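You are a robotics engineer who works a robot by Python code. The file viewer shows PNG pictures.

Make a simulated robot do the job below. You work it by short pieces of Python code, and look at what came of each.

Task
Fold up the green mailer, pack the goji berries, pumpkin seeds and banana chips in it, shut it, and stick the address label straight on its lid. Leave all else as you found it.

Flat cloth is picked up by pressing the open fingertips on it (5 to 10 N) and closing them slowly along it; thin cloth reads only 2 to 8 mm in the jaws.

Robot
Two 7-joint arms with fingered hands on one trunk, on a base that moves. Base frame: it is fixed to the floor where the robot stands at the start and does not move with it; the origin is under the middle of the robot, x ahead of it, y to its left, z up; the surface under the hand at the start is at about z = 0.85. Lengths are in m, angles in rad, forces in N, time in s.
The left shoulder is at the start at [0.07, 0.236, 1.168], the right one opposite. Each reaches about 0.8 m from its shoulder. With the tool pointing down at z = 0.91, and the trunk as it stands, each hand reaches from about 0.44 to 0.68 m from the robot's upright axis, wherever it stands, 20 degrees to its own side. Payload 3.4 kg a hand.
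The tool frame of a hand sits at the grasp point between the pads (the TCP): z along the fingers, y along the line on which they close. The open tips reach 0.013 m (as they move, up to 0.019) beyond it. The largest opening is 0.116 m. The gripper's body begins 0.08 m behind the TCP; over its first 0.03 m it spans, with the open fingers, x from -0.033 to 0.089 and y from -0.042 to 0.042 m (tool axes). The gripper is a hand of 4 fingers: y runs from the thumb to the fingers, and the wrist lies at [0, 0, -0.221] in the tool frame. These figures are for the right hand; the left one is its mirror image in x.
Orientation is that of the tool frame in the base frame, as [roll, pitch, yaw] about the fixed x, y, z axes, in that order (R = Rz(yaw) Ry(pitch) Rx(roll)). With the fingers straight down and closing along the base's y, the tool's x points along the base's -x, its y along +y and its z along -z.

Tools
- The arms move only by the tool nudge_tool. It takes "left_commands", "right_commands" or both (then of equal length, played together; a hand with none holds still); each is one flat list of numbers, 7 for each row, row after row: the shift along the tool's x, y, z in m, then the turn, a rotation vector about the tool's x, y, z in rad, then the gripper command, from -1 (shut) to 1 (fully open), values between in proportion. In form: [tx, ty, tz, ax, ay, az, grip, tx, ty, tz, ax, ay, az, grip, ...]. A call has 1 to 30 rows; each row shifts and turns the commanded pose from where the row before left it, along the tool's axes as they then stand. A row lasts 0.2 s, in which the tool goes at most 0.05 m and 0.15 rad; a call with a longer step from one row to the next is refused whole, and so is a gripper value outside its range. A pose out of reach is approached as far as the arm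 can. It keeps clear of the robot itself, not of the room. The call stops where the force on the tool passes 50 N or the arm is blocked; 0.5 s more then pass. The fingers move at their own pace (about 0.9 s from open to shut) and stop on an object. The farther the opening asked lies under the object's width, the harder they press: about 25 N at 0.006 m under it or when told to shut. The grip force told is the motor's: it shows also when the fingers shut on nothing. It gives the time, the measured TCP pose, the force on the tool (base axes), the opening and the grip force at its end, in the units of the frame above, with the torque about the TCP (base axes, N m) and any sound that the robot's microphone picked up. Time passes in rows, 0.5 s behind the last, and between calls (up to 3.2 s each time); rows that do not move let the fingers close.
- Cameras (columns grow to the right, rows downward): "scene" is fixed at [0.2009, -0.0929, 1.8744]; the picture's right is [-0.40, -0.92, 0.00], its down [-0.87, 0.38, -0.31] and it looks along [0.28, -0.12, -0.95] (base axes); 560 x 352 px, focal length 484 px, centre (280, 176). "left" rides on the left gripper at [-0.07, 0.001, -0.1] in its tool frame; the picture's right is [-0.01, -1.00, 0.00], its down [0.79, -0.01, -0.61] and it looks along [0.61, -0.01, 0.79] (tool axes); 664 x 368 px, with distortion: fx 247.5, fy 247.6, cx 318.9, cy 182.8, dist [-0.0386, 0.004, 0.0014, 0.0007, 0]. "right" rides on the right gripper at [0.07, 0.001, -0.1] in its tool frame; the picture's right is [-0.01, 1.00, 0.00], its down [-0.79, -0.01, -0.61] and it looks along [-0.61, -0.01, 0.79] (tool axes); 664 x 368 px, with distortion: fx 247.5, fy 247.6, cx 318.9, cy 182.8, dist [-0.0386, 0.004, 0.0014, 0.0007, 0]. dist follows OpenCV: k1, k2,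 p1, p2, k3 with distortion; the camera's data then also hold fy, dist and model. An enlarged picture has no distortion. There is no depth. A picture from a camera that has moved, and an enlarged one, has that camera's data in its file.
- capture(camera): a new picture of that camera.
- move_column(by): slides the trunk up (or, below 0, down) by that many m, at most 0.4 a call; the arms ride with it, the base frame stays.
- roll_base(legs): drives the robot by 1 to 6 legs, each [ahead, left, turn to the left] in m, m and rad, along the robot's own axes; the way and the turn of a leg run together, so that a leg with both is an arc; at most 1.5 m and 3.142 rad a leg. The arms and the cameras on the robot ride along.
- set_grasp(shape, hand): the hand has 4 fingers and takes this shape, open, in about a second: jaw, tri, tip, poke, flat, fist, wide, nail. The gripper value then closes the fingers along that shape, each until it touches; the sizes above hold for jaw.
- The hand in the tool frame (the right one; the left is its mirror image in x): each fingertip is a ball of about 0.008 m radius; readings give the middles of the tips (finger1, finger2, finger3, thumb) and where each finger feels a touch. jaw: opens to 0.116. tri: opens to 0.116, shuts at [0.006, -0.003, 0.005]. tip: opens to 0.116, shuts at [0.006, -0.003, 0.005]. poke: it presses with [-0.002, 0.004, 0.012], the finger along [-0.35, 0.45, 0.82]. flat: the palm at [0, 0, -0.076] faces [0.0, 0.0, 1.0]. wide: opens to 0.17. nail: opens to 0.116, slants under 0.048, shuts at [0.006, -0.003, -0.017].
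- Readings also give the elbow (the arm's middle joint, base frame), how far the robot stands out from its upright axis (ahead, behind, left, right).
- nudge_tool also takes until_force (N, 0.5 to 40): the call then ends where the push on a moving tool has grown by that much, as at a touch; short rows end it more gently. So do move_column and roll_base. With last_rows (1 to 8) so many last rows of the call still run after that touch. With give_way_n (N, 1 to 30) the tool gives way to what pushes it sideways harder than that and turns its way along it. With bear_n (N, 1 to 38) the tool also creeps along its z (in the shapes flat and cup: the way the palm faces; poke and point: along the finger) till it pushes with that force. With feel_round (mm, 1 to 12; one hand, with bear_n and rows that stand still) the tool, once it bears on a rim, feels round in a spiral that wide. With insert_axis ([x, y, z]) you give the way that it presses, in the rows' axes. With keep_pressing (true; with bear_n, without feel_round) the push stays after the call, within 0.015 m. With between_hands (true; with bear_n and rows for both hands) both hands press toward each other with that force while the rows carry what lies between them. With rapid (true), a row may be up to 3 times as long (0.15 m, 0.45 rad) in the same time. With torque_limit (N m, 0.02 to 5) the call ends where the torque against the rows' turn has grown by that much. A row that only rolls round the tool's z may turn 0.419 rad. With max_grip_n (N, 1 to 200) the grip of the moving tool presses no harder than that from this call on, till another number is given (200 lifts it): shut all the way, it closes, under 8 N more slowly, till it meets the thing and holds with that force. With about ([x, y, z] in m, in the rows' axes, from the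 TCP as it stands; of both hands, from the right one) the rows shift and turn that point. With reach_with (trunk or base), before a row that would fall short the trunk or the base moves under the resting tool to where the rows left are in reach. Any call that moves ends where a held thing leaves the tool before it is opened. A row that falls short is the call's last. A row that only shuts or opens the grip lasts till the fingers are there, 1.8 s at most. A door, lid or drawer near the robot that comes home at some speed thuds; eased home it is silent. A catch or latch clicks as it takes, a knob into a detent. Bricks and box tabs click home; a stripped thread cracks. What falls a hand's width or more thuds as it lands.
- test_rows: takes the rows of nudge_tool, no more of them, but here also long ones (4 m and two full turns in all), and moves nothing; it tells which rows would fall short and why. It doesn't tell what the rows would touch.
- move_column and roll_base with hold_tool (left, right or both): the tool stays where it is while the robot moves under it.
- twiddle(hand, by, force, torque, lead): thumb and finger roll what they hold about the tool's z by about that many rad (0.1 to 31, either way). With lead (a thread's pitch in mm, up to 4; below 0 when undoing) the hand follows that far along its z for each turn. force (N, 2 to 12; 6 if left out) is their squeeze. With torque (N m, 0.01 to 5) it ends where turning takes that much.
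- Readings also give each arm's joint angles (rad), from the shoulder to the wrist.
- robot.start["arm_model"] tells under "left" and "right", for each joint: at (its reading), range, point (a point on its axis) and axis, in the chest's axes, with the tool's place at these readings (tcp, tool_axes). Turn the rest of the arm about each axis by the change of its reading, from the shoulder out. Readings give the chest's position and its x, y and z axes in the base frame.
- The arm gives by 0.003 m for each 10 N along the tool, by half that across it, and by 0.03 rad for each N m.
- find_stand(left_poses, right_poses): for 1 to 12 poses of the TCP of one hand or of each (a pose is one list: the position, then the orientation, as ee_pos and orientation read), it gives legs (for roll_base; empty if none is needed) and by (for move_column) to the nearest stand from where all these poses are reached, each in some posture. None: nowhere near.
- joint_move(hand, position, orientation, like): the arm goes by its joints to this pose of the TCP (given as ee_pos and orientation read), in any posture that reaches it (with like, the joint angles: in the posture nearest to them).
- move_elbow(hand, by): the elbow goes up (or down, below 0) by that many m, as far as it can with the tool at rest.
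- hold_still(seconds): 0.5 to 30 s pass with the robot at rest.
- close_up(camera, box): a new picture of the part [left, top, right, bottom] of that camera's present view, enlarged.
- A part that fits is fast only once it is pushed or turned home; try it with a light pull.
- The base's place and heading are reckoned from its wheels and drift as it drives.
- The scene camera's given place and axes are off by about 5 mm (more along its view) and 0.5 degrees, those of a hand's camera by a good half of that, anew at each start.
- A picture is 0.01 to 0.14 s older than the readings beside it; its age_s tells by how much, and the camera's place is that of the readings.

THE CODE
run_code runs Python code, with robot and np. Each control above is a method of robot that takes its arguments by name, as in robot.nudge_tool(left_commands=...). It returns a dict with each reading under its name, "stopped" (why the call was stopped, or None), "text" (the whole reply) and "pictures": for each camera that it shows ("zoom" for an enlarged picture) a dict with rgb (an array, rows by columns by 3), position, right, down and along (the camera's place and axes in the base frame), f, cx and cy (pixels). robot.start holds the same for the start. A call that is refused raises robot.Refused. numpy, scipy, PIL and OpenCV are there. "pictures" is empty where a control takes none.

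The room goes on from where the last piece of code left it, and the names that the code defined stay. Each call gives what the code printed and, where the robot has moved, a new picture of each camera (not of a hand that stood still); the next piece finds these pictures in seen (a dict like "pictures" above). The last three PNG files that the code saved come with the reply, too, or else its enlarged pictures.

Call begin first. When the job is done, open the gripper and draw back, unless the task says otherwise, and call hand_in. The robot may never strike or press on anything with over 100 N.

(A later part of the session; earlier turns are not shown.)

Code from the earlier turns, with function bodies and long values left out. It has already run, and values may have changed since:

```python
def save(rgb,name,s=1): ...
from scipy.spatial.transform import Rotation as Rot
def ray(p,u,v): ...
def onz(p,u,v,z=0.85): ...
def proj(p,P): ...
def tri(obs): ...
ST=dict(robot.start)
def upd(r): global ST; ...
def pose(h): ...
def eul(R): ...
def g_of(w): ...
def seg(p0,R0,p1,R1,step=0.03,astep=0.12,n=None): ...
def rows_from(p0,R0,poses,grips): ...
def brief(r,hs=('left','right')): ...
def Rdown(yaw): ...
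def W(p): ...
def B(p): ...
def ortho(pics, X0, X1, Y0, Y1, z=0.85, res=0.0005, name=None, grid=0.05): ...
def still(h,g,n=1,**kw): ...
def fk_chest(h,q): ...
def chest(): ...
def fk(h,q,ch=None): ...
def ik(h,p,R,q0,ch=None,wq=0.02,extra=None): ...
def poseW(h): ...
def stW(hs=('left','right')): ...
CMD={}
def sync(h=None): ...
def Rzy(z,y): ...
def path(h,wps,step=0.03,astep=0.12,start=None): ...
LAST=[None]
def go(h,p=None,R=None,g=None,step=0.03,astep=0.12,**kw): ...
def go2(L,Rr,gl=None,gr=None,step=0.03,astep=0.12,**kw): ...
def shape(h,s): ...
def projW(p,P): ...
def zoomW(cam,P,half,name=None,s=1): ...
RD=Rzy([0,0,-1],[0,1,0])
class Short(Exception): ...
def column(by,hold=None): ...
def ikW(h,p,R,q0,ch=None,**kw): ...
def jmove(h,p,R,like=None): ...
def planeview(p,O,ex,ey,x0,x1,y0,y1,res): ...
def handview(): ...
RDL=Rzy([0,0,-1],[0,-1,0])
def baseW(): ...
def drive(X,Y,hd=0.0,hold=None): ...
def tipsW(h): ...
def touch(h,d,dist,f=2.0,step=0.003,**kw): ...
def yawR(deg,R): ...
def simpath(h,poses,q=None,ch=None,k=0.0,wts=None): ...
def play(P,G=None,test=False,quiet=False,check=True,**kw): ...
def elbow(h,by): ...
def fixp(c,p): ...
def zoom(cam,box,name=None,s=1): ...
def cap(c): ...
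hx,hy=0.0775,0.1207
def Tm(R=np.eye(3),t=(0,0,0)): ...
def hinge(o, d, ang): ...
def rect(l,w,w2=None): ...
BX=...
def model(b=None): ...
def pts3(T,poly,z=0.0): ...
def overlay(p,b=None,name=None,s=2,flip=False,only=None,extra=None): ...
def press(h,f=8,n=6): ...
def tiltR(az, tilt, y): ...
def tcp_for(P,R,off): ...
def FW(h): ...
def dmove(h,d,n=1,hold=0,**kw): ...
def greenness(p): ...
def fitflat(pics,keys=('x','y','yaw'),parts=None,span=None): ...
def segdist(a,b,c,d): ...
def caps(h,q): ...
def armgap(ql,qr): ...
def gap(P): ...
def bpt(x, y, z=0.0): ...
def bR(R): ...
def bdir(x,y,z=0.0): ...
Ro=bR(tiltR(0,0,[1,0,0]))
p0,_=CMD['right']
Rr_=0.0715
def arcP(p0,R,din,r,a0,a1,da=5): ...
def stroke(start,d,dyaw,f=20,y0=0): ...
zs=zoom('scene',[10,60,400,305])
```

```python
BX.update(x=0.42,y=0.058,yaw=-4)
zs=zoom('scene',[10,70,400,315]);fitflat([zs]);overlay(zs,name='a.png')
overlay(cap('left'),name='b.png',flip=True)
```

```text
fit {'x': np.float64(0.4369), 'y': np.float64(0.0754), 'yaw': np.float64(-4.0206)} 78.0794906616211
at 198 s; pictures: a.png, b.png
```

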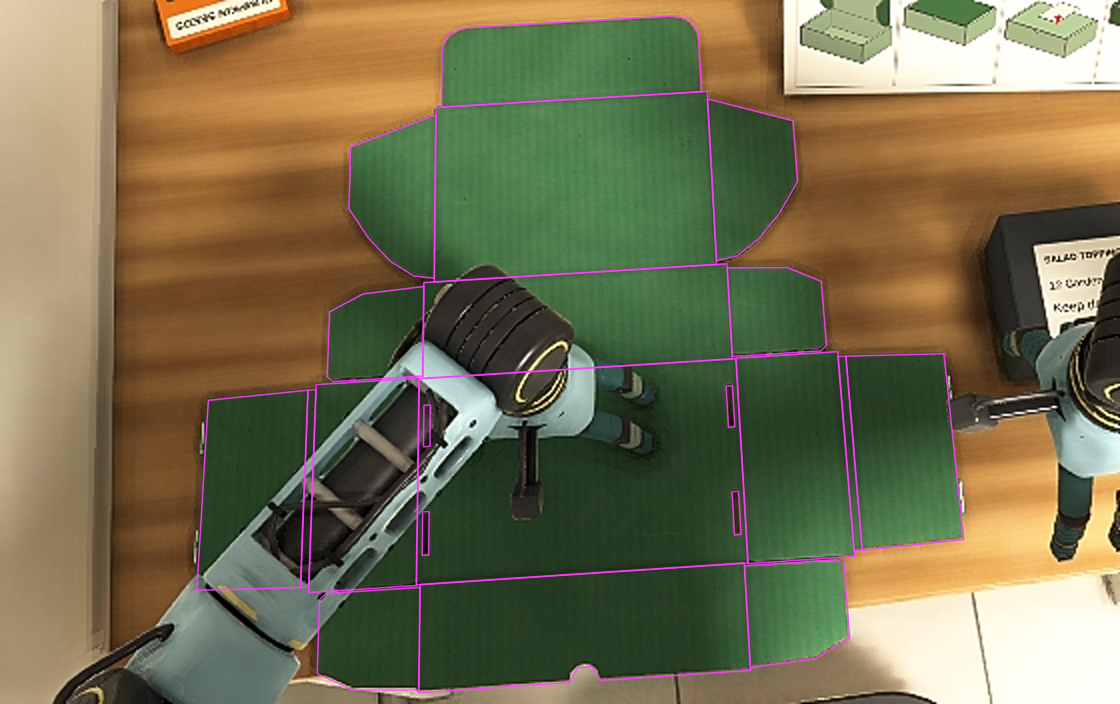

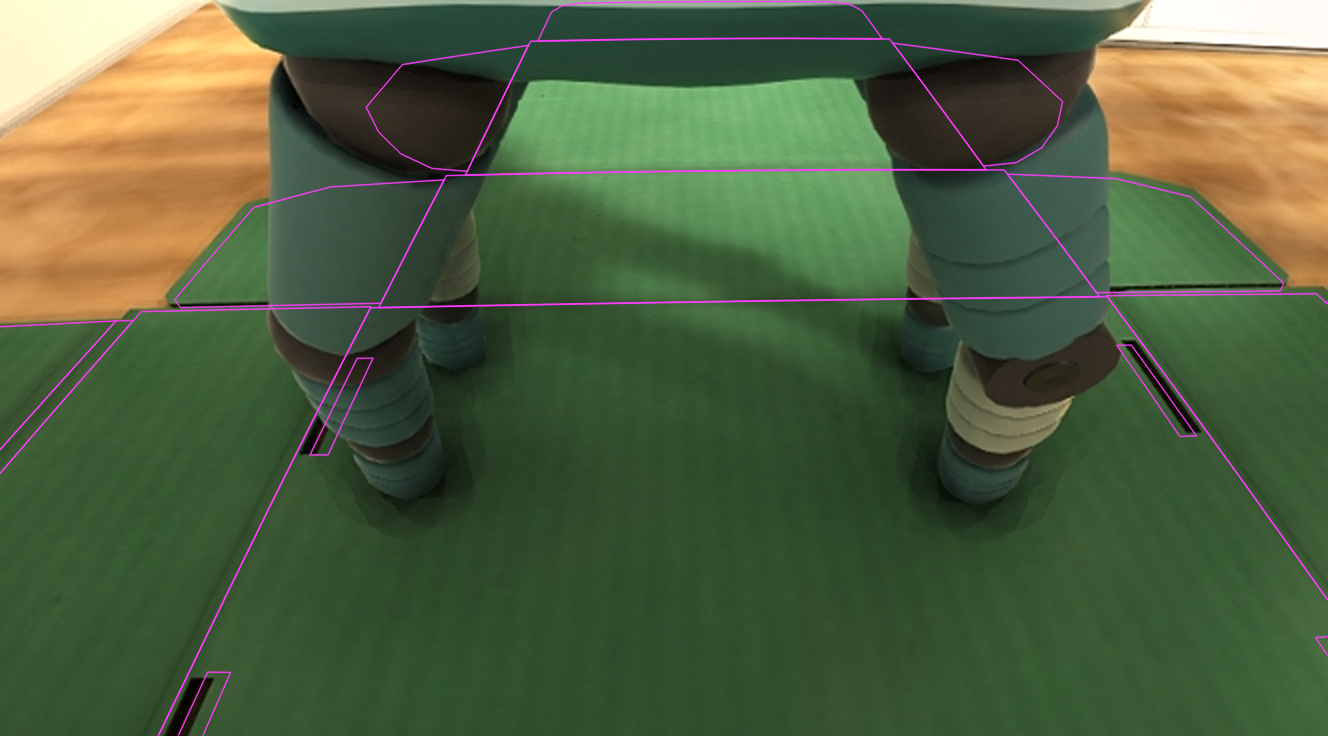

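```python
def lift(h,dz=0.02,d=None):
    dmove(h,[0,0,dz] if d is None else d,max(2,int(np.ceil(dz/0.012))),quiet=True);sync(h)
def hold_at(h,p,R,g,f=10,via=None):
    go(h,[p[0],p[1],CMD[h][0][2]],R,g);go(h,[p[0],p[1],p[2]+0.008],R)
    touch(h,[0,0,-1],0.02,2,quiet=True);press(h,f,4)
lift('left',0.025)
hold_at('left',bpt(0.02,0.07,0.016),bR(RDL),-1,10);stW(['left'])
shape('right','nail');still('right',g_of(0.048))
NOFF=np.array([0,0.028,-0.013])
Rn=bR(tiltR(0,32,[-1,0,0]))
def tipP(x,y,z,R,off): return (tcp_for(bpt(x,y,z),R,off),R)
P=path('right',[([0.33,-0.14,0.98],RD),tipP(-0.18,-0.06,0.05,Rn,NOFF),tipP(-0.18,-0.06,-0.012,Rn,NOFF)])
P2=path('right',[tipP(-0.139,-0.06,-0.012,Rn,NOFF)],0.008,start=P[-1])
P3=path('right',[tipP(-0.06,-0.06,0.06,Rn,NOFF)],start=P2[-1])
print(gap({'right':P+P2+P3}));play({'right':P+P2+P3},test=True)
```

```text
left p [0.4628 0.144  0.8663] y [-0.07 -1.    0.  ] z [-0. -0. -1.] F [ 0.2 -0.   8.7] op 0.0 elb [0.219 0.329 1.126] q [ 0.4   0.7  -0.83  1.74  0.77 -1.51 -0.91]
0.07
test: every row is in reach
at 207 s; pictures: scene, right, left
```

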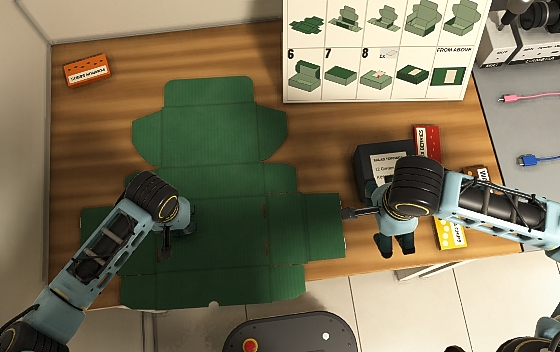

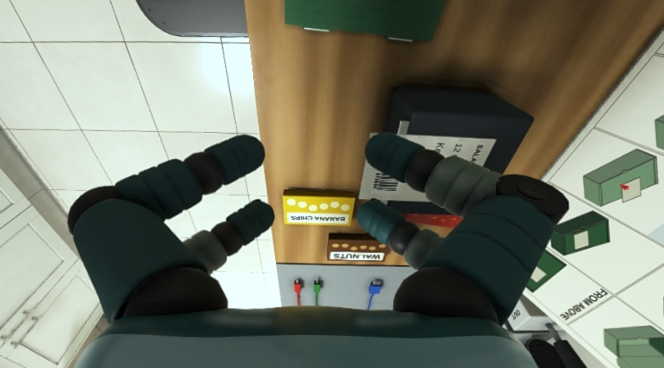

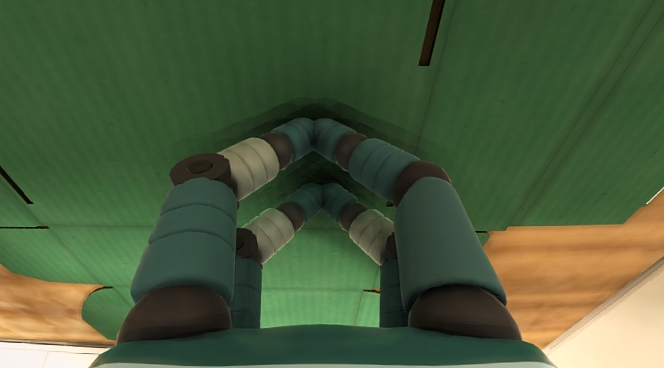

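```python
play({'right':P});play({'right':P2},until_force=4)
def meanF(h,t=1.5):
    r=upd(robot.hold_still(seconds=t));return W(r[h+'_wrist_force'])
F0=meanF('right');print('F0',F0)
def ftip(a,r=0.0615,o=0.0095):
    a=np.radians(a);return (-hx-r*np.cos(a)-o*np.sin(a), 0.0015+r*np.sin(a)-o*np.cos(a))
def farc(a0,a1,y,R,off,da=5,**kw):
    return [tipP(ftip(a,**kw)[0],y,ftip(a,**kw)[1],R,off) for a in np.linspace(a0,a1,int(np.ceil(abs(a1-a0)/da))+1)[1:]]
a0=0
for a in (10,20,45):
    play({'right':farc(a0,a,-0.06,Rn,NOFF)});a0=a;print(a,meanF('right')-F0,ST.get('right_touch'))
overlay(cap('right'),{'F':45},name='a.png')
```

```text
F0 [-0.3731 -0.5204  0.2   ]
10 [-0.3882 -0.8362 -2.4   ] [[0.0188, 0.0322, -0.0283], [-0.0185, 0.0311, -0.0289], None, None]
20 [ 1.7688 -0.7493 -2.4   ] [[0.019, 0.0259, -0.021], [-0.0184, 0.025, -0.0209], None, None]
45 [-1.7479 -0.8029 -4.    ] [[0.0191, 0.0226, -0.0153], [-0.0192, 0.0234, -0.0156], None, None]
at 226 s; pictures: scene, right, a.png
```

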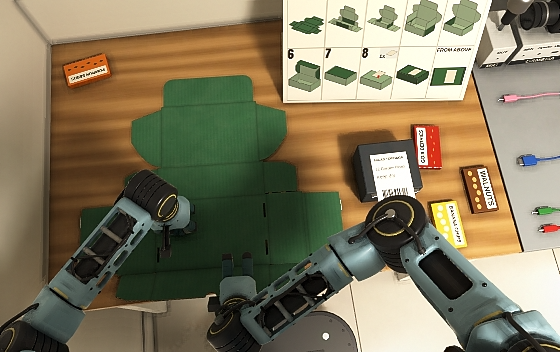

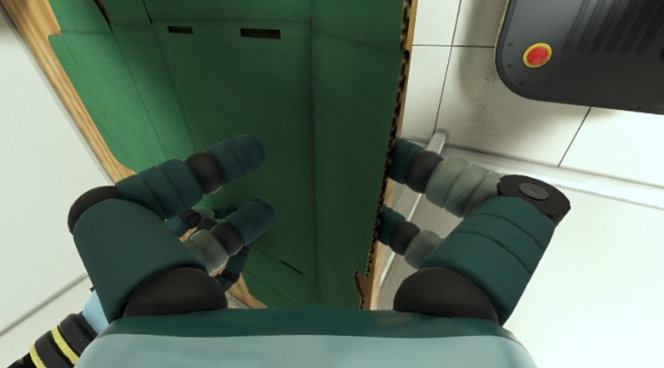

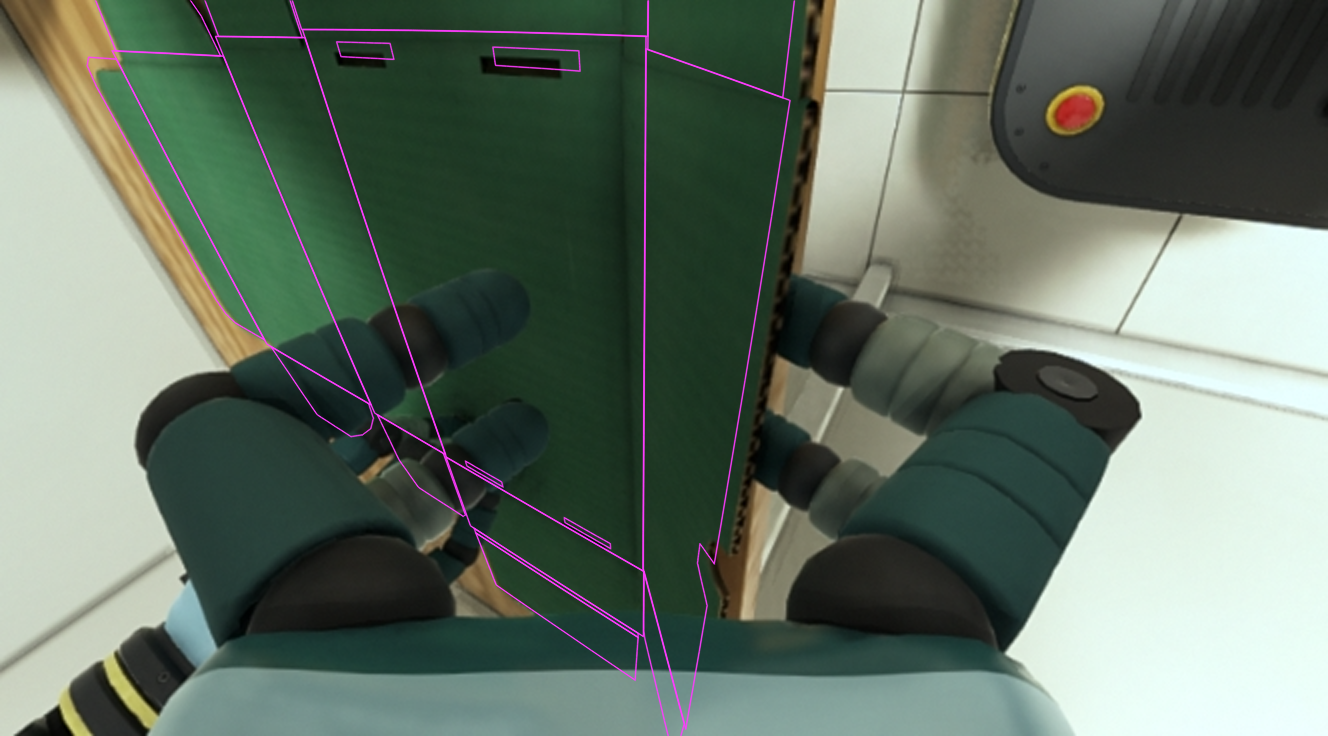

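```python
for a in (35,25,15):
    play({'right':farc(a0,a,-0.06,Rn,NOFF)});a0=a;print(a,meanF('right')-F0,LAST[0].get('right_touch'))
play({'right':path('right',[tipP(-0.19,-0.06,0.008,Rn,NOFF)],0.012)})
zs=zoom('scene',[10,70,400,315]);fitflat([zs],parts=['Bk','lid','tuck','dL','dR','eBL','eBR','sL','sR','iL','iR'])
overlay(cap('right'),{'F':20},name='a.png')
```

```text
35 [-0.6645  1.9946 -2.9   ] [[0.0191, 0.023, -0.016], [-0.0177, 0.0231, -0.0175], None, None]
25 [-0.6135  1.074  -1.9   ] [[0.0193, 0.0229, -0.0183], [-0.0199, 0.0233, -0.0175], None, None]
15 [ 0.4153  0.74   -0.1   ] None
fit {'x': np.float64(0.4368), 'y': np.float64(0.0752), 'yaw': np.float64(-4.0131)} 63.9776496887207
at 234 s; pictures: scene, right, a.png
```

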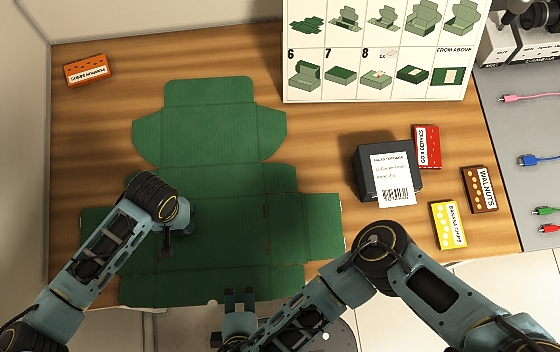

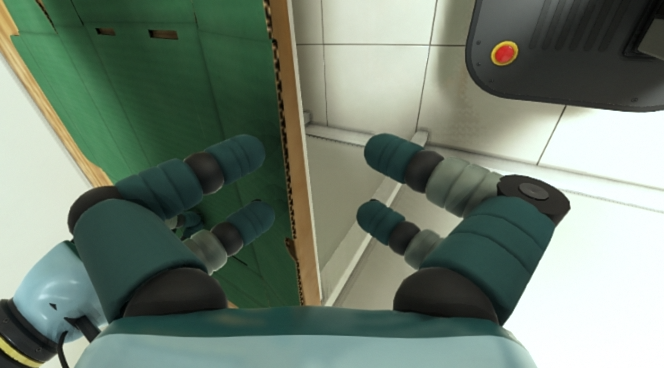

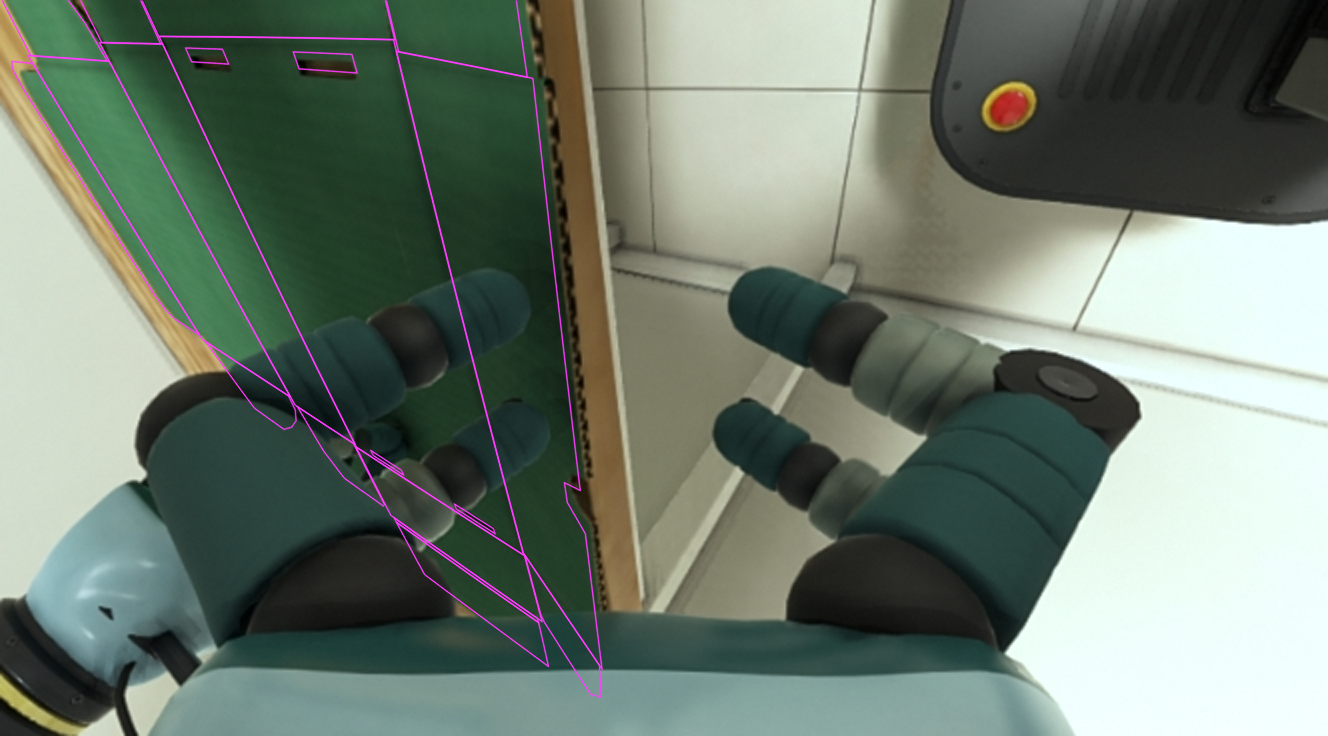

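```python
BX['F']=16
def cardgap(h,q,b=None,parts=None):
    M=model(b);best=(9,None)
    for n,(T,poly) in M.items():
        if n.startswith('slot') or (parts and n not in parts): continue
        Pq=np.array(poly);c=Pq.mean(0);Q=np.vstack([np.linspace(Pq[i],Pq[(i+1)%len(Pq)],8) for i in range(len(Pq))]);Q=np.vstack([Q,c+(Q-c)*0.66,c+(Q-c)*0.33])
        X=pts3(T,Q)
        for j,(a,e,r) in enumerate(caps(h,q)[:4]):
            t=np.clip((X-a)@(e-a)/((e-a)@(e-a)),0,1);d=np.linalg.norm(X-a-t[:,None]*(e-a),axis=1).min()-r
            if d<best[0]: best=(round(d,3),n,['forearm','wrist','body','cam'][j])
    return best
def tilted(a,F=24):
    # base tipped up by a about the back crease, back wall flat
    t=np.radians(a);c=bpt(hx-hx*np.cos(t),0,0.0015+hx*np.sin(t))
    return dict(x=c[0],y=c[1],z=c[2],pitch=a,Bk=a,F=F)
lift('left',0.03)
RLx=bR(tiltR(0,0,[1,0,0]))
PL=path('left',[(bpt(hx+0.035,0.0,0.045),RLx),(bpt(hx+0.035,0.0,0.024),RLx)])
play({'left':PL},test=True);qL=simpath('left',PL,k=0.1)[-1][0]
for a in (50,55,60,65): print(a,cardgap('left',qL,tilted(a)))
def btip(a,r=0.060,o=0.0095,F=24):
    T=model(tilted(a,F))['F'][0];return (T@np.array([r,0.06,-o,1]))[:3]
PR=path('right',[(tcp_for(btip(0,F=14),Rn,NOFF),Rn)],0.01)+[(tcp_for(btip(a,F=16+8*min(1,a/26)),Rn,NOFF),Rn) for a in np.arange(2.5,61,2.5)]
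play({'right':PR},test=True);print([round(armgap(qL,x[0]),3) for x in simpath('right',PR,k=0.1)][::4],btip(0),btip(60))
```

```text
left elbow/wrist max Y 0.331
test: every row is in reach
50 (np.float64(0.017), 'F', 'forearm')
55 (np.float64(0.006), 'F', 'forearm')
60 (np.float64(-0.004), 'F', 'forearm')
65 (np.float64(-0.011), 'F', 'forearm')
test: every row is in reach
[np.float64(0.133), np.float64(0.118), np.float64(0.103), np.float64(0.089), np.float64(0.078), np.float64(0.063), np.float64(0.049), np.float64(0.037)] [0.2967 0.0249 0.8672] [0.4169 0.0165 1.0444]
at 236 s; pictures: scene, left
```

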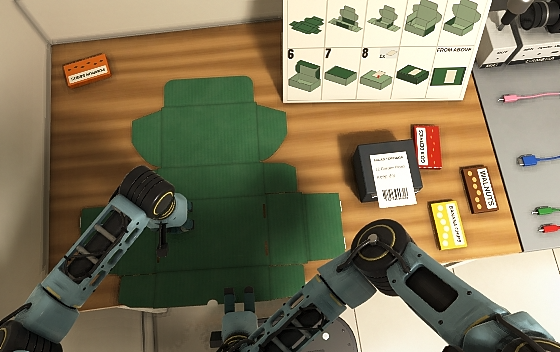

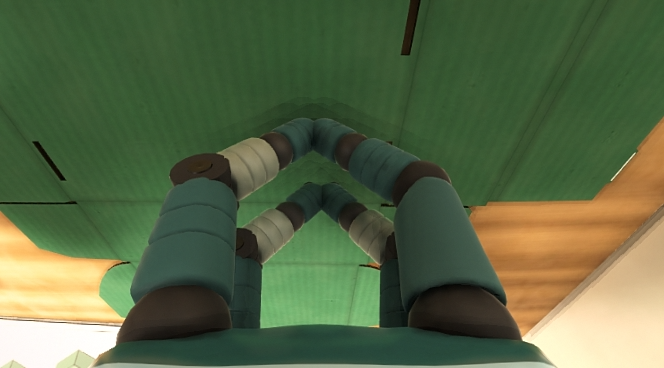

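```python
column(0.06)
PL=path('left',[(bpt(hx+0.035,0.0,0.06),RLx),(bpt(hx+0.035,0.0,0.024),RLx)])
qL=simpath('left',PL,k=0.1)[-1][0]
print([(a,cardgap('left',qL,tilted(a))) for a in (55,60,65)])
play({'left':PL});touch('left',[0,0,-1],0.02,2,quiet=True);press('left',18,4);stW(['left'])
def btip(a,r=0.060,o=0.0095,F=24,y=0.075):
    T=model(tilted(a,F))['F'][0];return (T@np.array([r,y,-o,1]))[:3]
def Rn_(a): return bR(tiltR(0,32+a*0.25,[-1,0,0]))
P0=path('right',[tipP(-0.19,-0.075,0.06,Rn,NOFF),tipP(-0.19,-0.075,0.003,Rn,NOFF)])
P0+=path('right',[(tcp_for(btip(0,F=11),Rn,NOFF),Rn)],0.01,start=P0[-1])
PR=[(tcp_for(btip(a,F=16+8*min(1,a/26)),Rn_(a),NOFF),Rn_(a)) for a in np.arange(2.5,61,2.5)]
ok=play({'right':P0+PR},test=True);print([round(float(armgap(qL,x[0])),3) for x in simpath('right',P0+PR,k=0.1)][::4])
if ok:
    play({'right':P0});play({'right':PR[:12]});print(meanF('right')-F0,LAST[0].get('right_touch'))
```

```text
column None [-0.89, 0.05]
[(55, (np.float64(0.03), 'F', 'forearm')), (60, (np.float64(0.018), 'F', 'forearm')), (65, (np.float64(0.006), 'F', 'forearm'))]
  left p [0.5479 0.0658 0.8667] y [ 1.   -0.07  0.  ] z [ 0. -0. -1.] F [-2.4  0.5 19.5] op 0.0 elb [0.277 0.187 1.157] q [ 0.54  0.13 -0.64  1.02  0.41 -1.42  0.39]
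test: every row is in reach
[0.132, 0.146, 0.13, 0.114, 0.101, 0.086, 0.074, 0.058, 0.034]
[-0.3429  0.1114 -1.3   ] [[0.0192, 0.0221, -0.0134], [-0.0195, 0.0217, -0.0131], None, None]
at 251 s; pictures: scene, right, left
```

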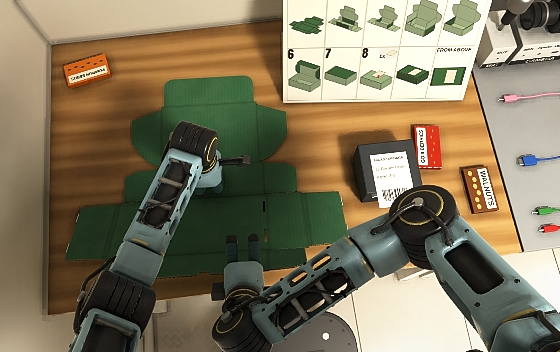

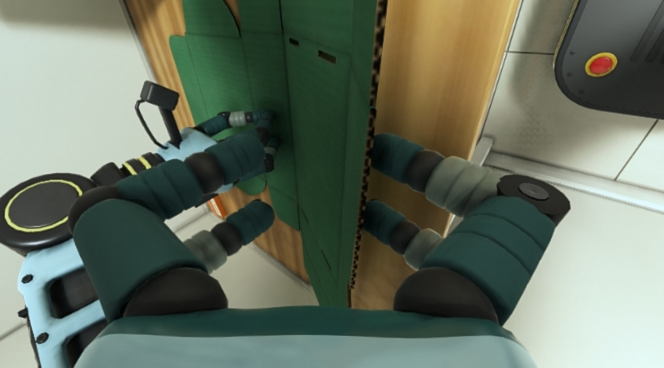

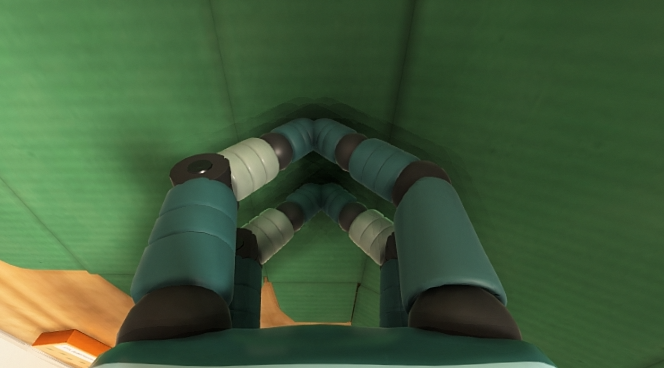

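```python
play({'right':PR[12:]});print(meanF('right')-F0,LAST[0].get('right_touch'));stW()
overlay(cap('right'),tilted(60),name='a.png')
```

```text
[-0.8784  0.1686 -1.4   ] [[0.0189, 0.0231, -0.0088], [-0.0191, 0.0229, -0.0091], None, None]
  left p [0.5487 0.0656 0.8669] y [ 1.   -0.07  0.  ] z [ 0. -0. -1.] F [-0.9  1.6 18.4] op 0.0 elb [0.277 0.187 1.157] q [ 0.54  0.13 -0.64  1.02  0.41 -1.42  0.39]
  right p [ 0.4428 -0.0015  1.0558] y [-0.68  0.05 -0.73] z [ 0.73 -0.05 -0.68] F [-1.3 -0.4 -1.2] op 0.0474 elb [ 0.358 -0.284  1.254] q [ 1.12  0.03 -1.83  1.86  0.3  -1.79 -1.2 ]
at 255 s; pictures: scene, right, a.png
```

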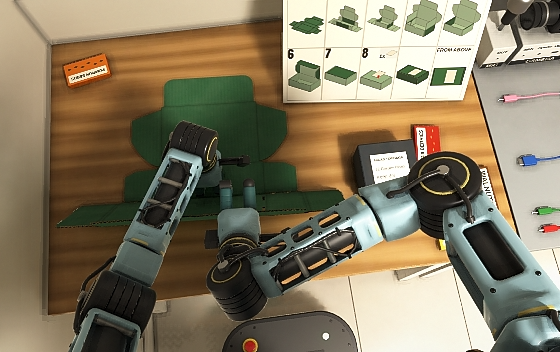

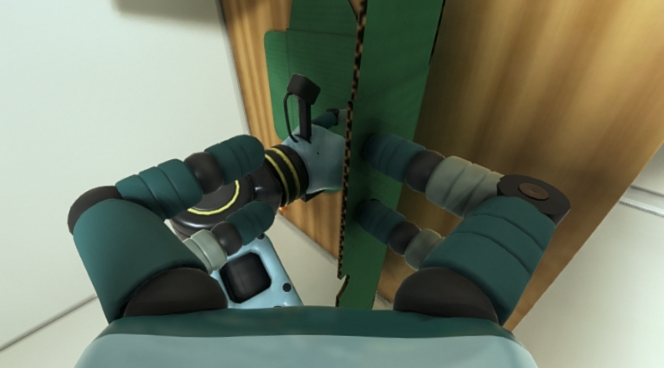

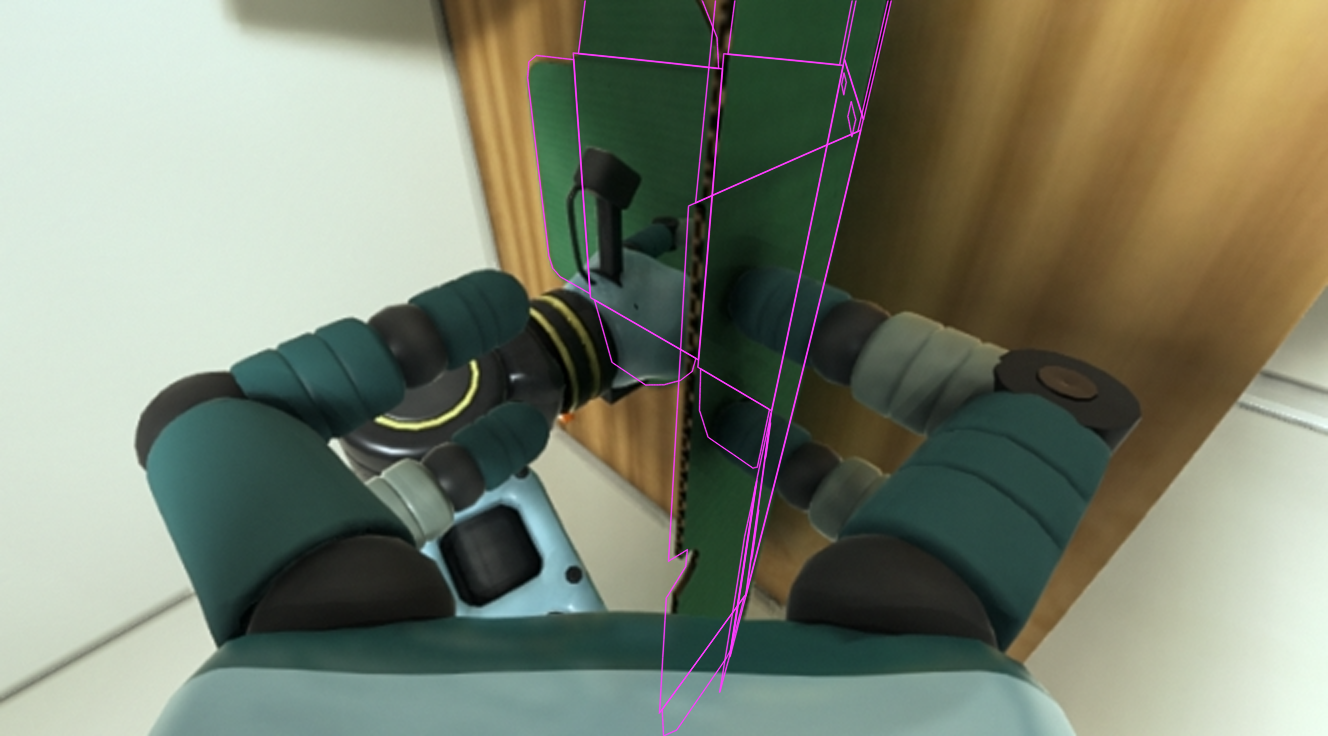

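```python
def bp(a,F=24): return (tcp_for(btip(a,F=F),Rn_(a),NOFF),Rn_(a))
play({'right':[bp(62),bp(64),bp(64)]});print(meanF('right')-F0)
play({'right':[bp(a,16+8*np.clip((a-36)/28,0,1)) for a in np.arange(61,27,-3)]});print(meanF('right')-F0,LAST[0].get('right_touch'))
overlay(cap('right'),tilted(33,16),name='a.png')
```

```text
[-0.1353  0.4813  0.4   ]
[ 0.5958  1.2062 -0.2   ] None
at 262 s; pictures: scene, right, a.png
```

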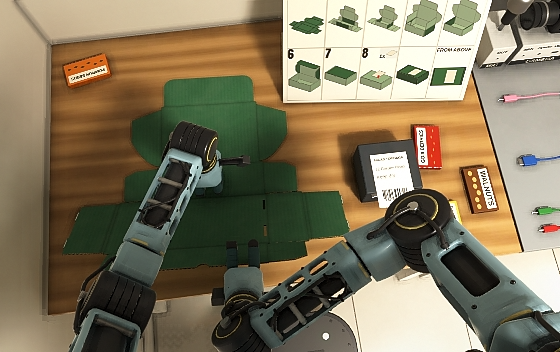

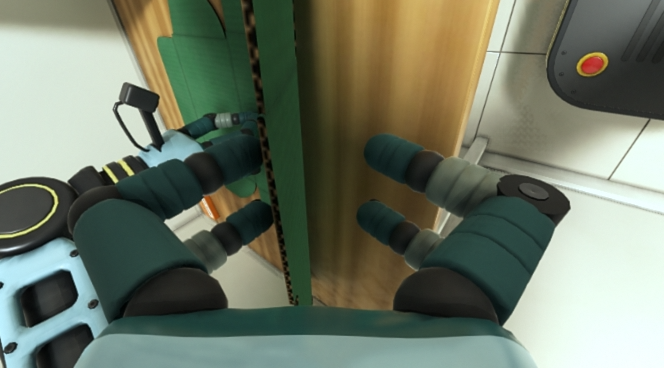

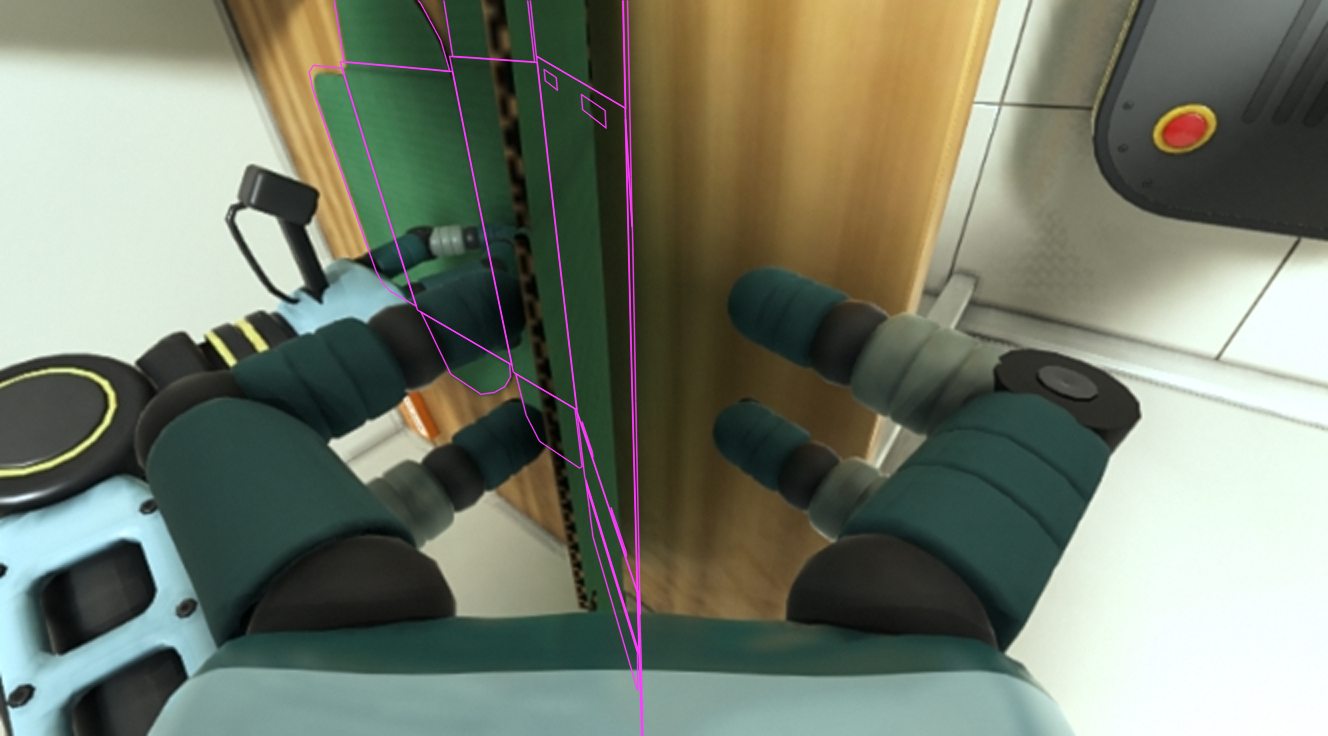

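```python
p,R=CMD['right']
play({'right':path('right',[(p+bdir(-0.02,0,0.035),R),(p+bdir(-0.03,0,0.06),R),([0.36,-0.17,1.08],tiltR(0,20,[-1,0,0]))],0.02)})
lift('left',0.06)
go('left',bpt(hx-0.045,0.0,0.075),RLx,step=0.015)
touch('left',[0,0,-1],0.065,4,step=0.004);stW()
```

```text
>> right hand out of reach, approached as far as the arm can: row 5 (row 5: the arm would meet the robot's body; short by 0.01 m and 0.0 rad)
Traceback (most recent call last):
  File "code49", line 3, in <module>
    play({'right':path('right',[(p+bdir(-0.02,0,0.035),R),(p+bdir(-0.03,0,0.06),R),([0.36,-0.17,1.08],tiltR(0,20,[-1,0,0]))],0.02)})
    ~~~~^^^^^^^^^^^^^^^^^^^^^^^^^^^^^^^^^^^^^^^^^^^^^^^^^^^^^^^^^^^^^^^^^^^^^^^^^^^^^^^^^^^^^^^^^^^^^^^^^^^^^^^^^^^^^^^^^^^^^^^^^^^^
  File "code26", line 9, in play
    return _play(P,G,test,quiet,**kw)
  File "code13", line 24, in play
    if short: raise Short(' | '.join(extra))
              ^^^^^^^^^^^^^^^^^^^^^^^^^^^^^^
Short: right hand out of reach, approached as far as the arm can: row 5 (row 5: the arm would meet the robot's body; short by 0.01 m and 0.0 rad)
at 263 s; pictures: scene, right
```

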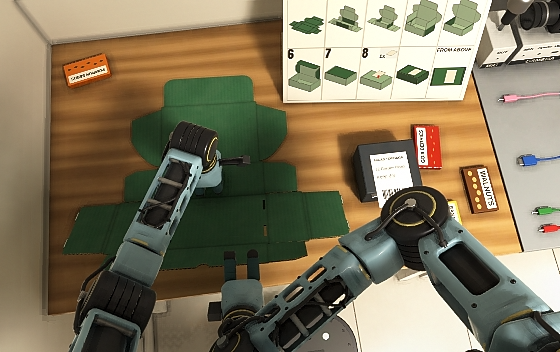

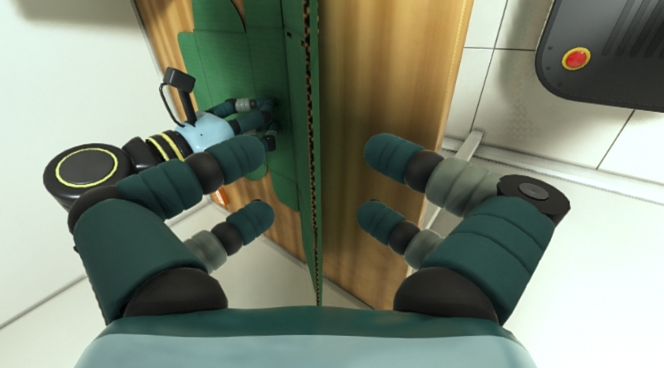

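```python
stW(['right'])
P=path('right',[([0.35,-0.03,1.06],tiltR(0,15,[-1,0,0])),([0.42,-0.2,1.08],tiltR(0,0,[-1,0.3,0]))],0.02)
if play({'right':P},test=True):
    play({'right':P})
    lift('left',0.06)
    go('left',bpt(hx-0.045,0.0,0.075),RLx,step=0.015)
    touch('left',[0,0,-1],0.065,4,step=0.004);stW()
```

```text
right p [0.3247 0.0066 1.017 ] y [-0.78  0.06 -0.63] z [ 0.63 -0.04 -0.78] F [-0.3 -0.1 -0.2] op 0.0473 elb [ 0.329 -0.252  1.213] q [ 0.94 -0.09 -1.93  1.92  0.3  -1.94 -1.04]
test: right hand would fall short: row 1, 2, 3, 4, 5, 6, 7, 8, 9, 10, 11, 12, 13, 14 (row 1: the arm would meet the robot's body; short by 0.016 m and 0.105 rad; another posture of the arm reaches the last pose; with reach_with the robot looks for a place from which the rows are in reach)
at 263 s; pictures: scene
```

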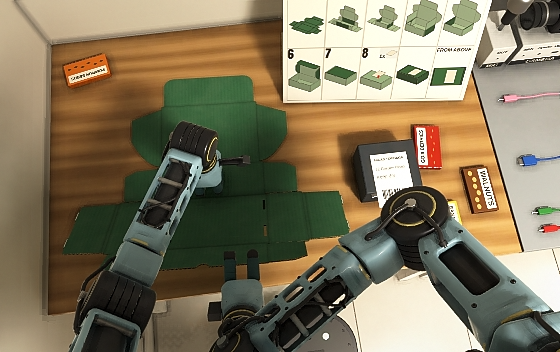

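```python
p,R=CMD['right']
for nm,w in [('right',(p+[0,-0.1,0],R)),('back-right',(p+[-0.02,-0.05,-0.02],R)),('untilt',(p+[-0.02,0,0],tiltR(0,20,[-1,0,0]))),('lean left',(p,Rot.from_rotvec([0.3,0,0]).as_matrix()@R)),('roll',(p,R@Rot.from_rotvec([0,0,0.5]).as_matrix()))]:
    print(nm);go('right',*w,test=True)
```

```text
right
test: right hand would fall short: row 3, 4 (row 3: the arm would meet the robot's body; short by 0.018 m and 0.0 rad; another posture of the arm reaches the last pose; with reach_with the robot looks for a place from which the rows are in reach)
back-right
test: every row is in reach
untilt
test: right hand would fall short: row 1, 2, 3 (row 1: the arm would meet the robot's body; short by 0.006 m and 0.105 rad; another posture of the arm reaches the last pose; with reach_with the robot looks for a place from which the rows are in reach)
lean left
test: every row is in reach
roll
test: every row is in reach
at 263 s; pictures: scene
```

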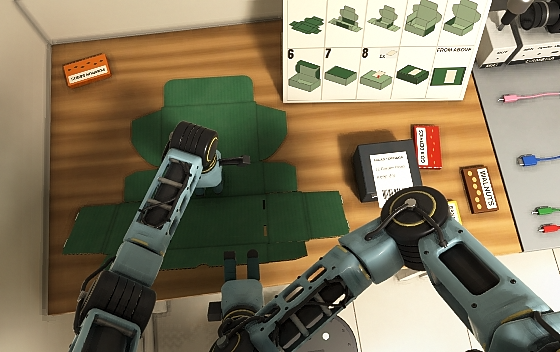

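```python
R1=Rot.from_rotvec([0.35,0,0]).as_matrix()@R
RPK=tiltR(70,30,[-0.3,1,0])
P=path('right',[(p+[-0.01,-0.01,0],R1),([0.32,-0.15,1.03],R1),([0.38,-0.26,1.03],RPK)],0.02)
if play({'right':P},test=True):
    play({'right':P})
    lift('left',0.06)
    go('left',bpt(hx-0.045,0.0,0.075),RLx,step=0.015)
    touch('left',[0,0,-1],0.065,4,step=0.004);stW()
```

```text
test: right hand would fall short: row 1, 2, 3, 4, 5, 6, 7, 8, 9, 10, 11, 12, 13, 14, 15, 16, 17, 18, 19, 20, 21, 22 (row 1: the arm would meet the robot's body; short by 0.004 m and 0.087 rad; another posture of the arm reaches the last pose; with reach_with the robot looks for a place from which the rows are in reach)
at 263 s; pictures: scene
```

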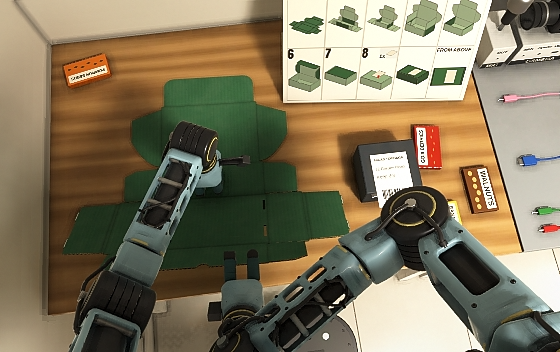

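```python
def tryp(h,cands,step=0.02):
    for i,w in enumerate(cands):
        P=path(h,w,step)
        if play({h:P},test=True): print('take',i);return P
Rr1=R@Rot.from_rotvec([0,0,0.5]).as_matrix();Rl1=Rot.from_rotvec([0.3,0,0]).as_matrix()
q0=ST['right_joint angles']
for w in ([(p,Rr1)],[(p,Rl1@R)]): print(simpath('right',path('right',w),k=0.1)[-1][0].round(2))
pb=p+[-0.02,-0.05,-0.02]
P=tryp('right',[[(pb,R),(pb,Rl1@R),([0.31,-0.15,1.02],Rl1@R),([0.38,-0.26,1.03],RPK)],
 [(p,Rl1@R),([0.32,-0.15,1.02],Rl1@R),([0.38,-0.26,1.03],RPK)]])
```

```text
[ 0.79 -0.03 -1.84  1.93  0.13 -1.96 -0.7 ]
[ 0.93  0.11 -1.96  2.1   0.11 -1.73 -0.89]
test: right hand would fall short: row 12, 13, 14, 15, 16, 17, 18, 19, 20, 21, 22, 23 (row 12: joint 4 at its end (1 is at the shoulder); short by 0.01 m and 0.0 rad; another posture of the arm reaches the last pose; with reach_with the robot looks for a place from which the rows are in reach)
test: right hand would fall short: row 11, 12, 13, 14, 15, 16, 17, 18, 19, 20, 21, 22 (row 11: joint 4 at its end (1 is at the shoulder); short by 0.006 m and 0.0 rad; another posture of the arm reaches the last pose; with reach_with the robot looks for a place from which the rows are in reach)
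at 263 s; pictures: scene
```

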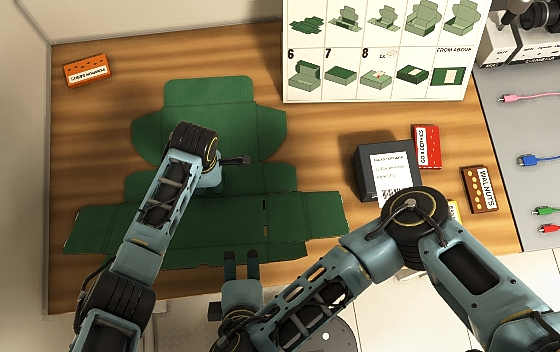

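```python
RPK=tiltR(90,15,[-0.3,1,0])
P=tryp('right',[[(p,Rl1@R),([0.32,-0.03,1.035],tiltR(60,28,[-1,0.3,0])),([0.35,-0.13,1.04],tiltR(90,20,[-1,0.6,0])),([0.43,-0.25,1.04],RPK)]])
if P:
    play({'right':P})
    lift('left',0.06)
    go('left',bpt(hx-0.045,0.0,0.075),RLx,step=0.015)
    touch('left',[0,0,-1],0.065,4,step=0.004);stW()
```

```text
test: every row is in reach
take 0
  >> stopped in row 17 (left hand): the force on the tool changed by as much as was asked; the commanded pose now lies on the row's line, as far along as the tool got
  left p [0.47   0.072  0.8661] y [ 1.   -0.07 -0.  ] z [-0.    0.01 -1.  ] F [-0.1 -0.2  1.8] op 0.0 elb [0.21  0.23  1.129] q [ 0.26  0.28 -0.64  1.47  0.37 -1.53  0.51]
  right p [ 0.4327 -0.2486  1.0405] y [-0.3   0.92  0.25] z [ 0.    0.26 -0.97] F [-0.4 -0.4  0.2] op 0.0473 elb [ 0.24  -0.536  1.319] q [ 1.09  1.14 -1.46  2.1   1.38 -1.18 -0.93]
at 277 s; pictures: scene, right, left
```

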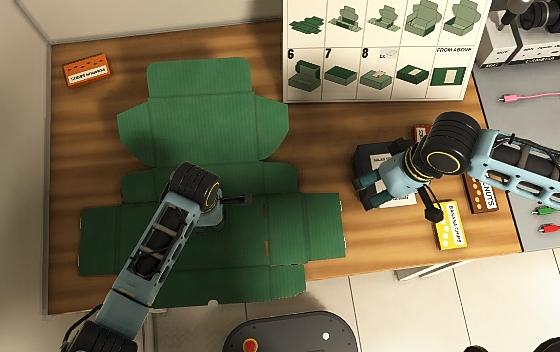

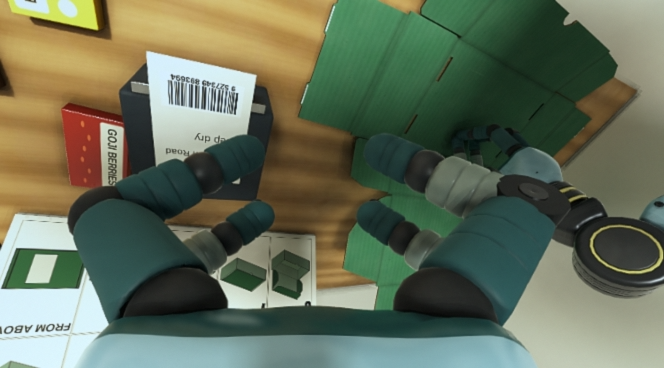

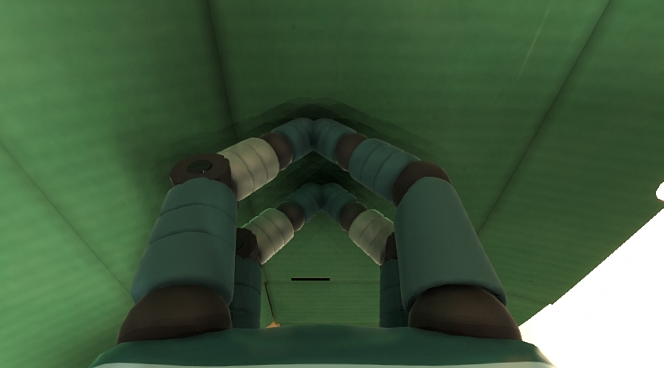

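```python
BX.update(Bk=36)
zs=zoom('scene',[10,50,400,315]);pr=cap('right')
fitflat([zs],parts=['sL','sR','iL','iR','rL','rR'])
fitflat([zs,pr],keys=('Bk','lid'),parts=['eBL','eBR','lid','tuck','dL','dR'])
overlay(zs,name='a.png');overlay(pr,name='b.png',flip=True)
```

```text
fit {'x': np.float64(0.437), 'y': np.float64(0.075), 'yaw': np.float64(-3.9183)} 29.411413192749023
fit {'Bk': np.float64(40.3477), 'lid': np.float64(-10.2873)} 47.33378601074219
at 277 s; pictures: a.png, b.png
```

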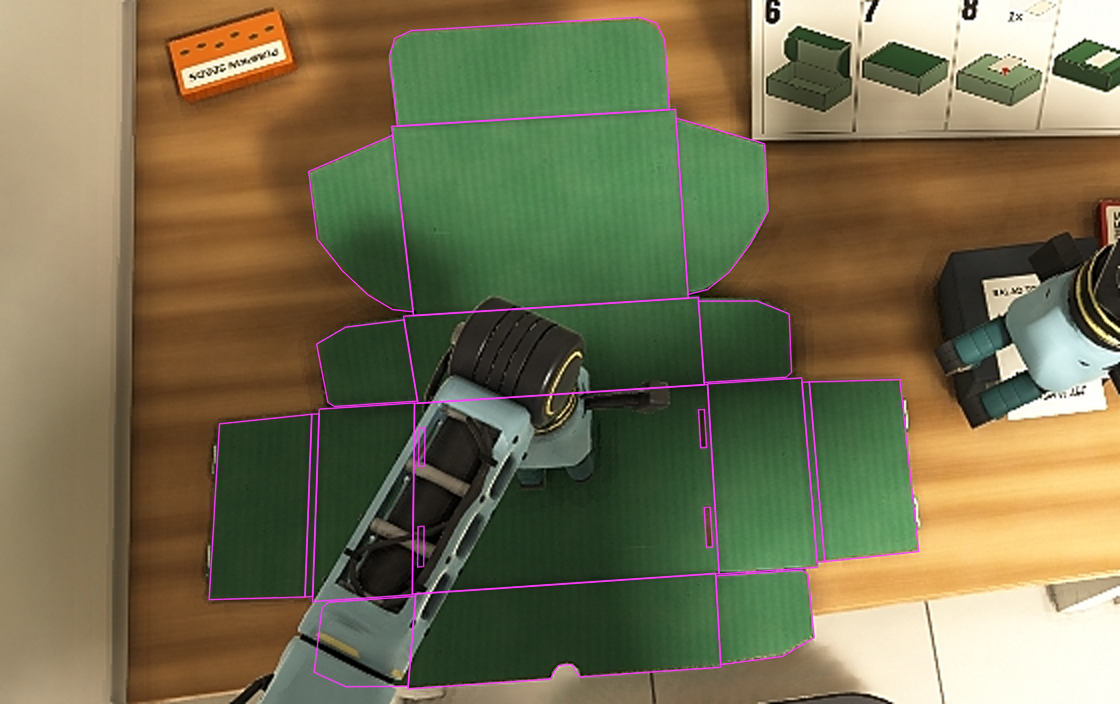

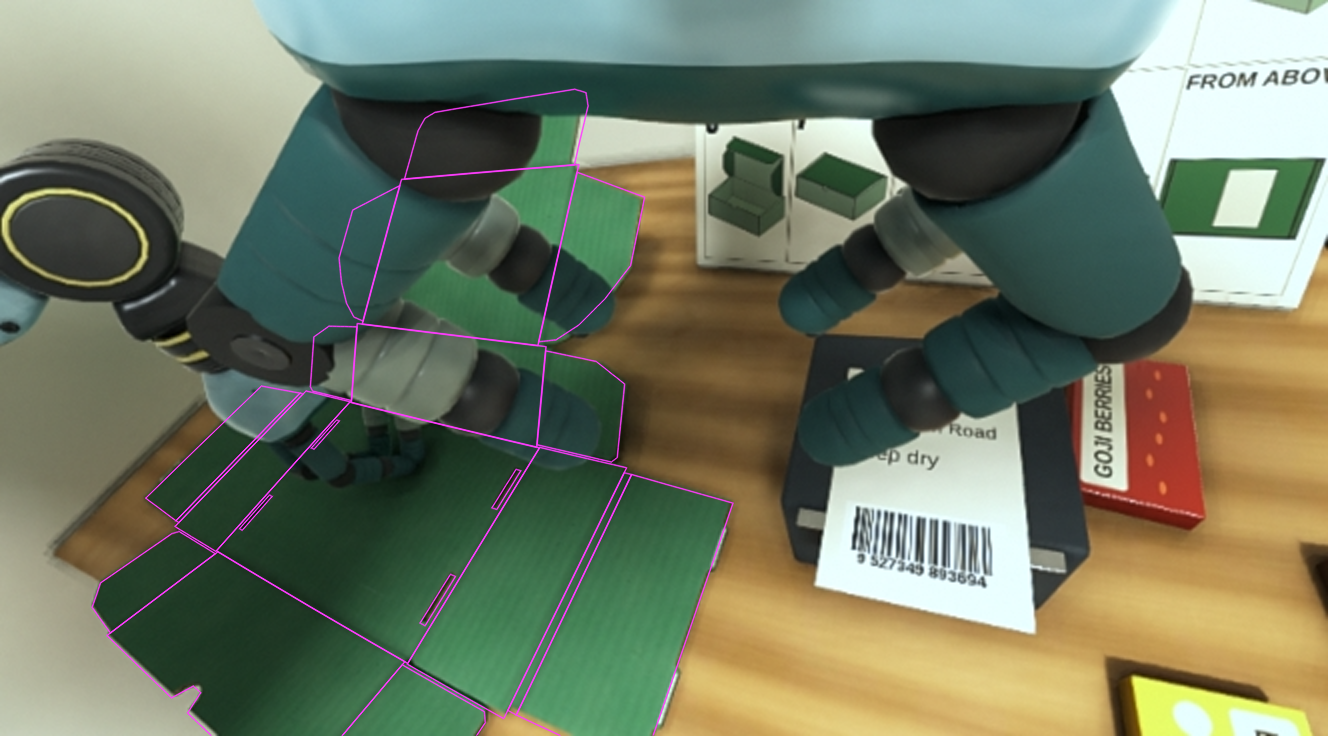

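```python
go('right',[0.50,-0.22,1.0],tiltR(80,35,[-1,0.0,0]),test=True)
go('right',[0.50,-0.22,1.0],tiltR(80,35,[-1,0.0,0]))
shape('right','jaw')
pr=cap('right');overlay(pr,name='a.png',flip=True)
z=zoomW('right',bpt(hx+0.08,-0.14,0.06),110);overlay(z,name='b.png',flip=True);stW()
```

```text
test: every row is in reach
  left p [0.4699 0.0721 0.8661] y [ 1.   -0.07 -0.  ] z [-0.    0.01 -1.  ] F [ 0.4 -0.9  1.2] op 0.0 elb [0.21  0.23  1.129] q [ 0.26  0.28 -0.64  1.47  0.37 -1.53  0.51]
  right p [ 0.5017 -0.2209  1.0018] y [-0.99  0.06 -0.09] z [ 0.1   0.57 -0.82] F [-0.9  0.2 -0.2] op 0.1124 elb [ 0.249 -0.523  1.287] q [ 0.94  1.03 -1.41  1.76  1.66 -0.8  -2.62]
at 281 s; pictures: scene, right, a.png, b.png
```

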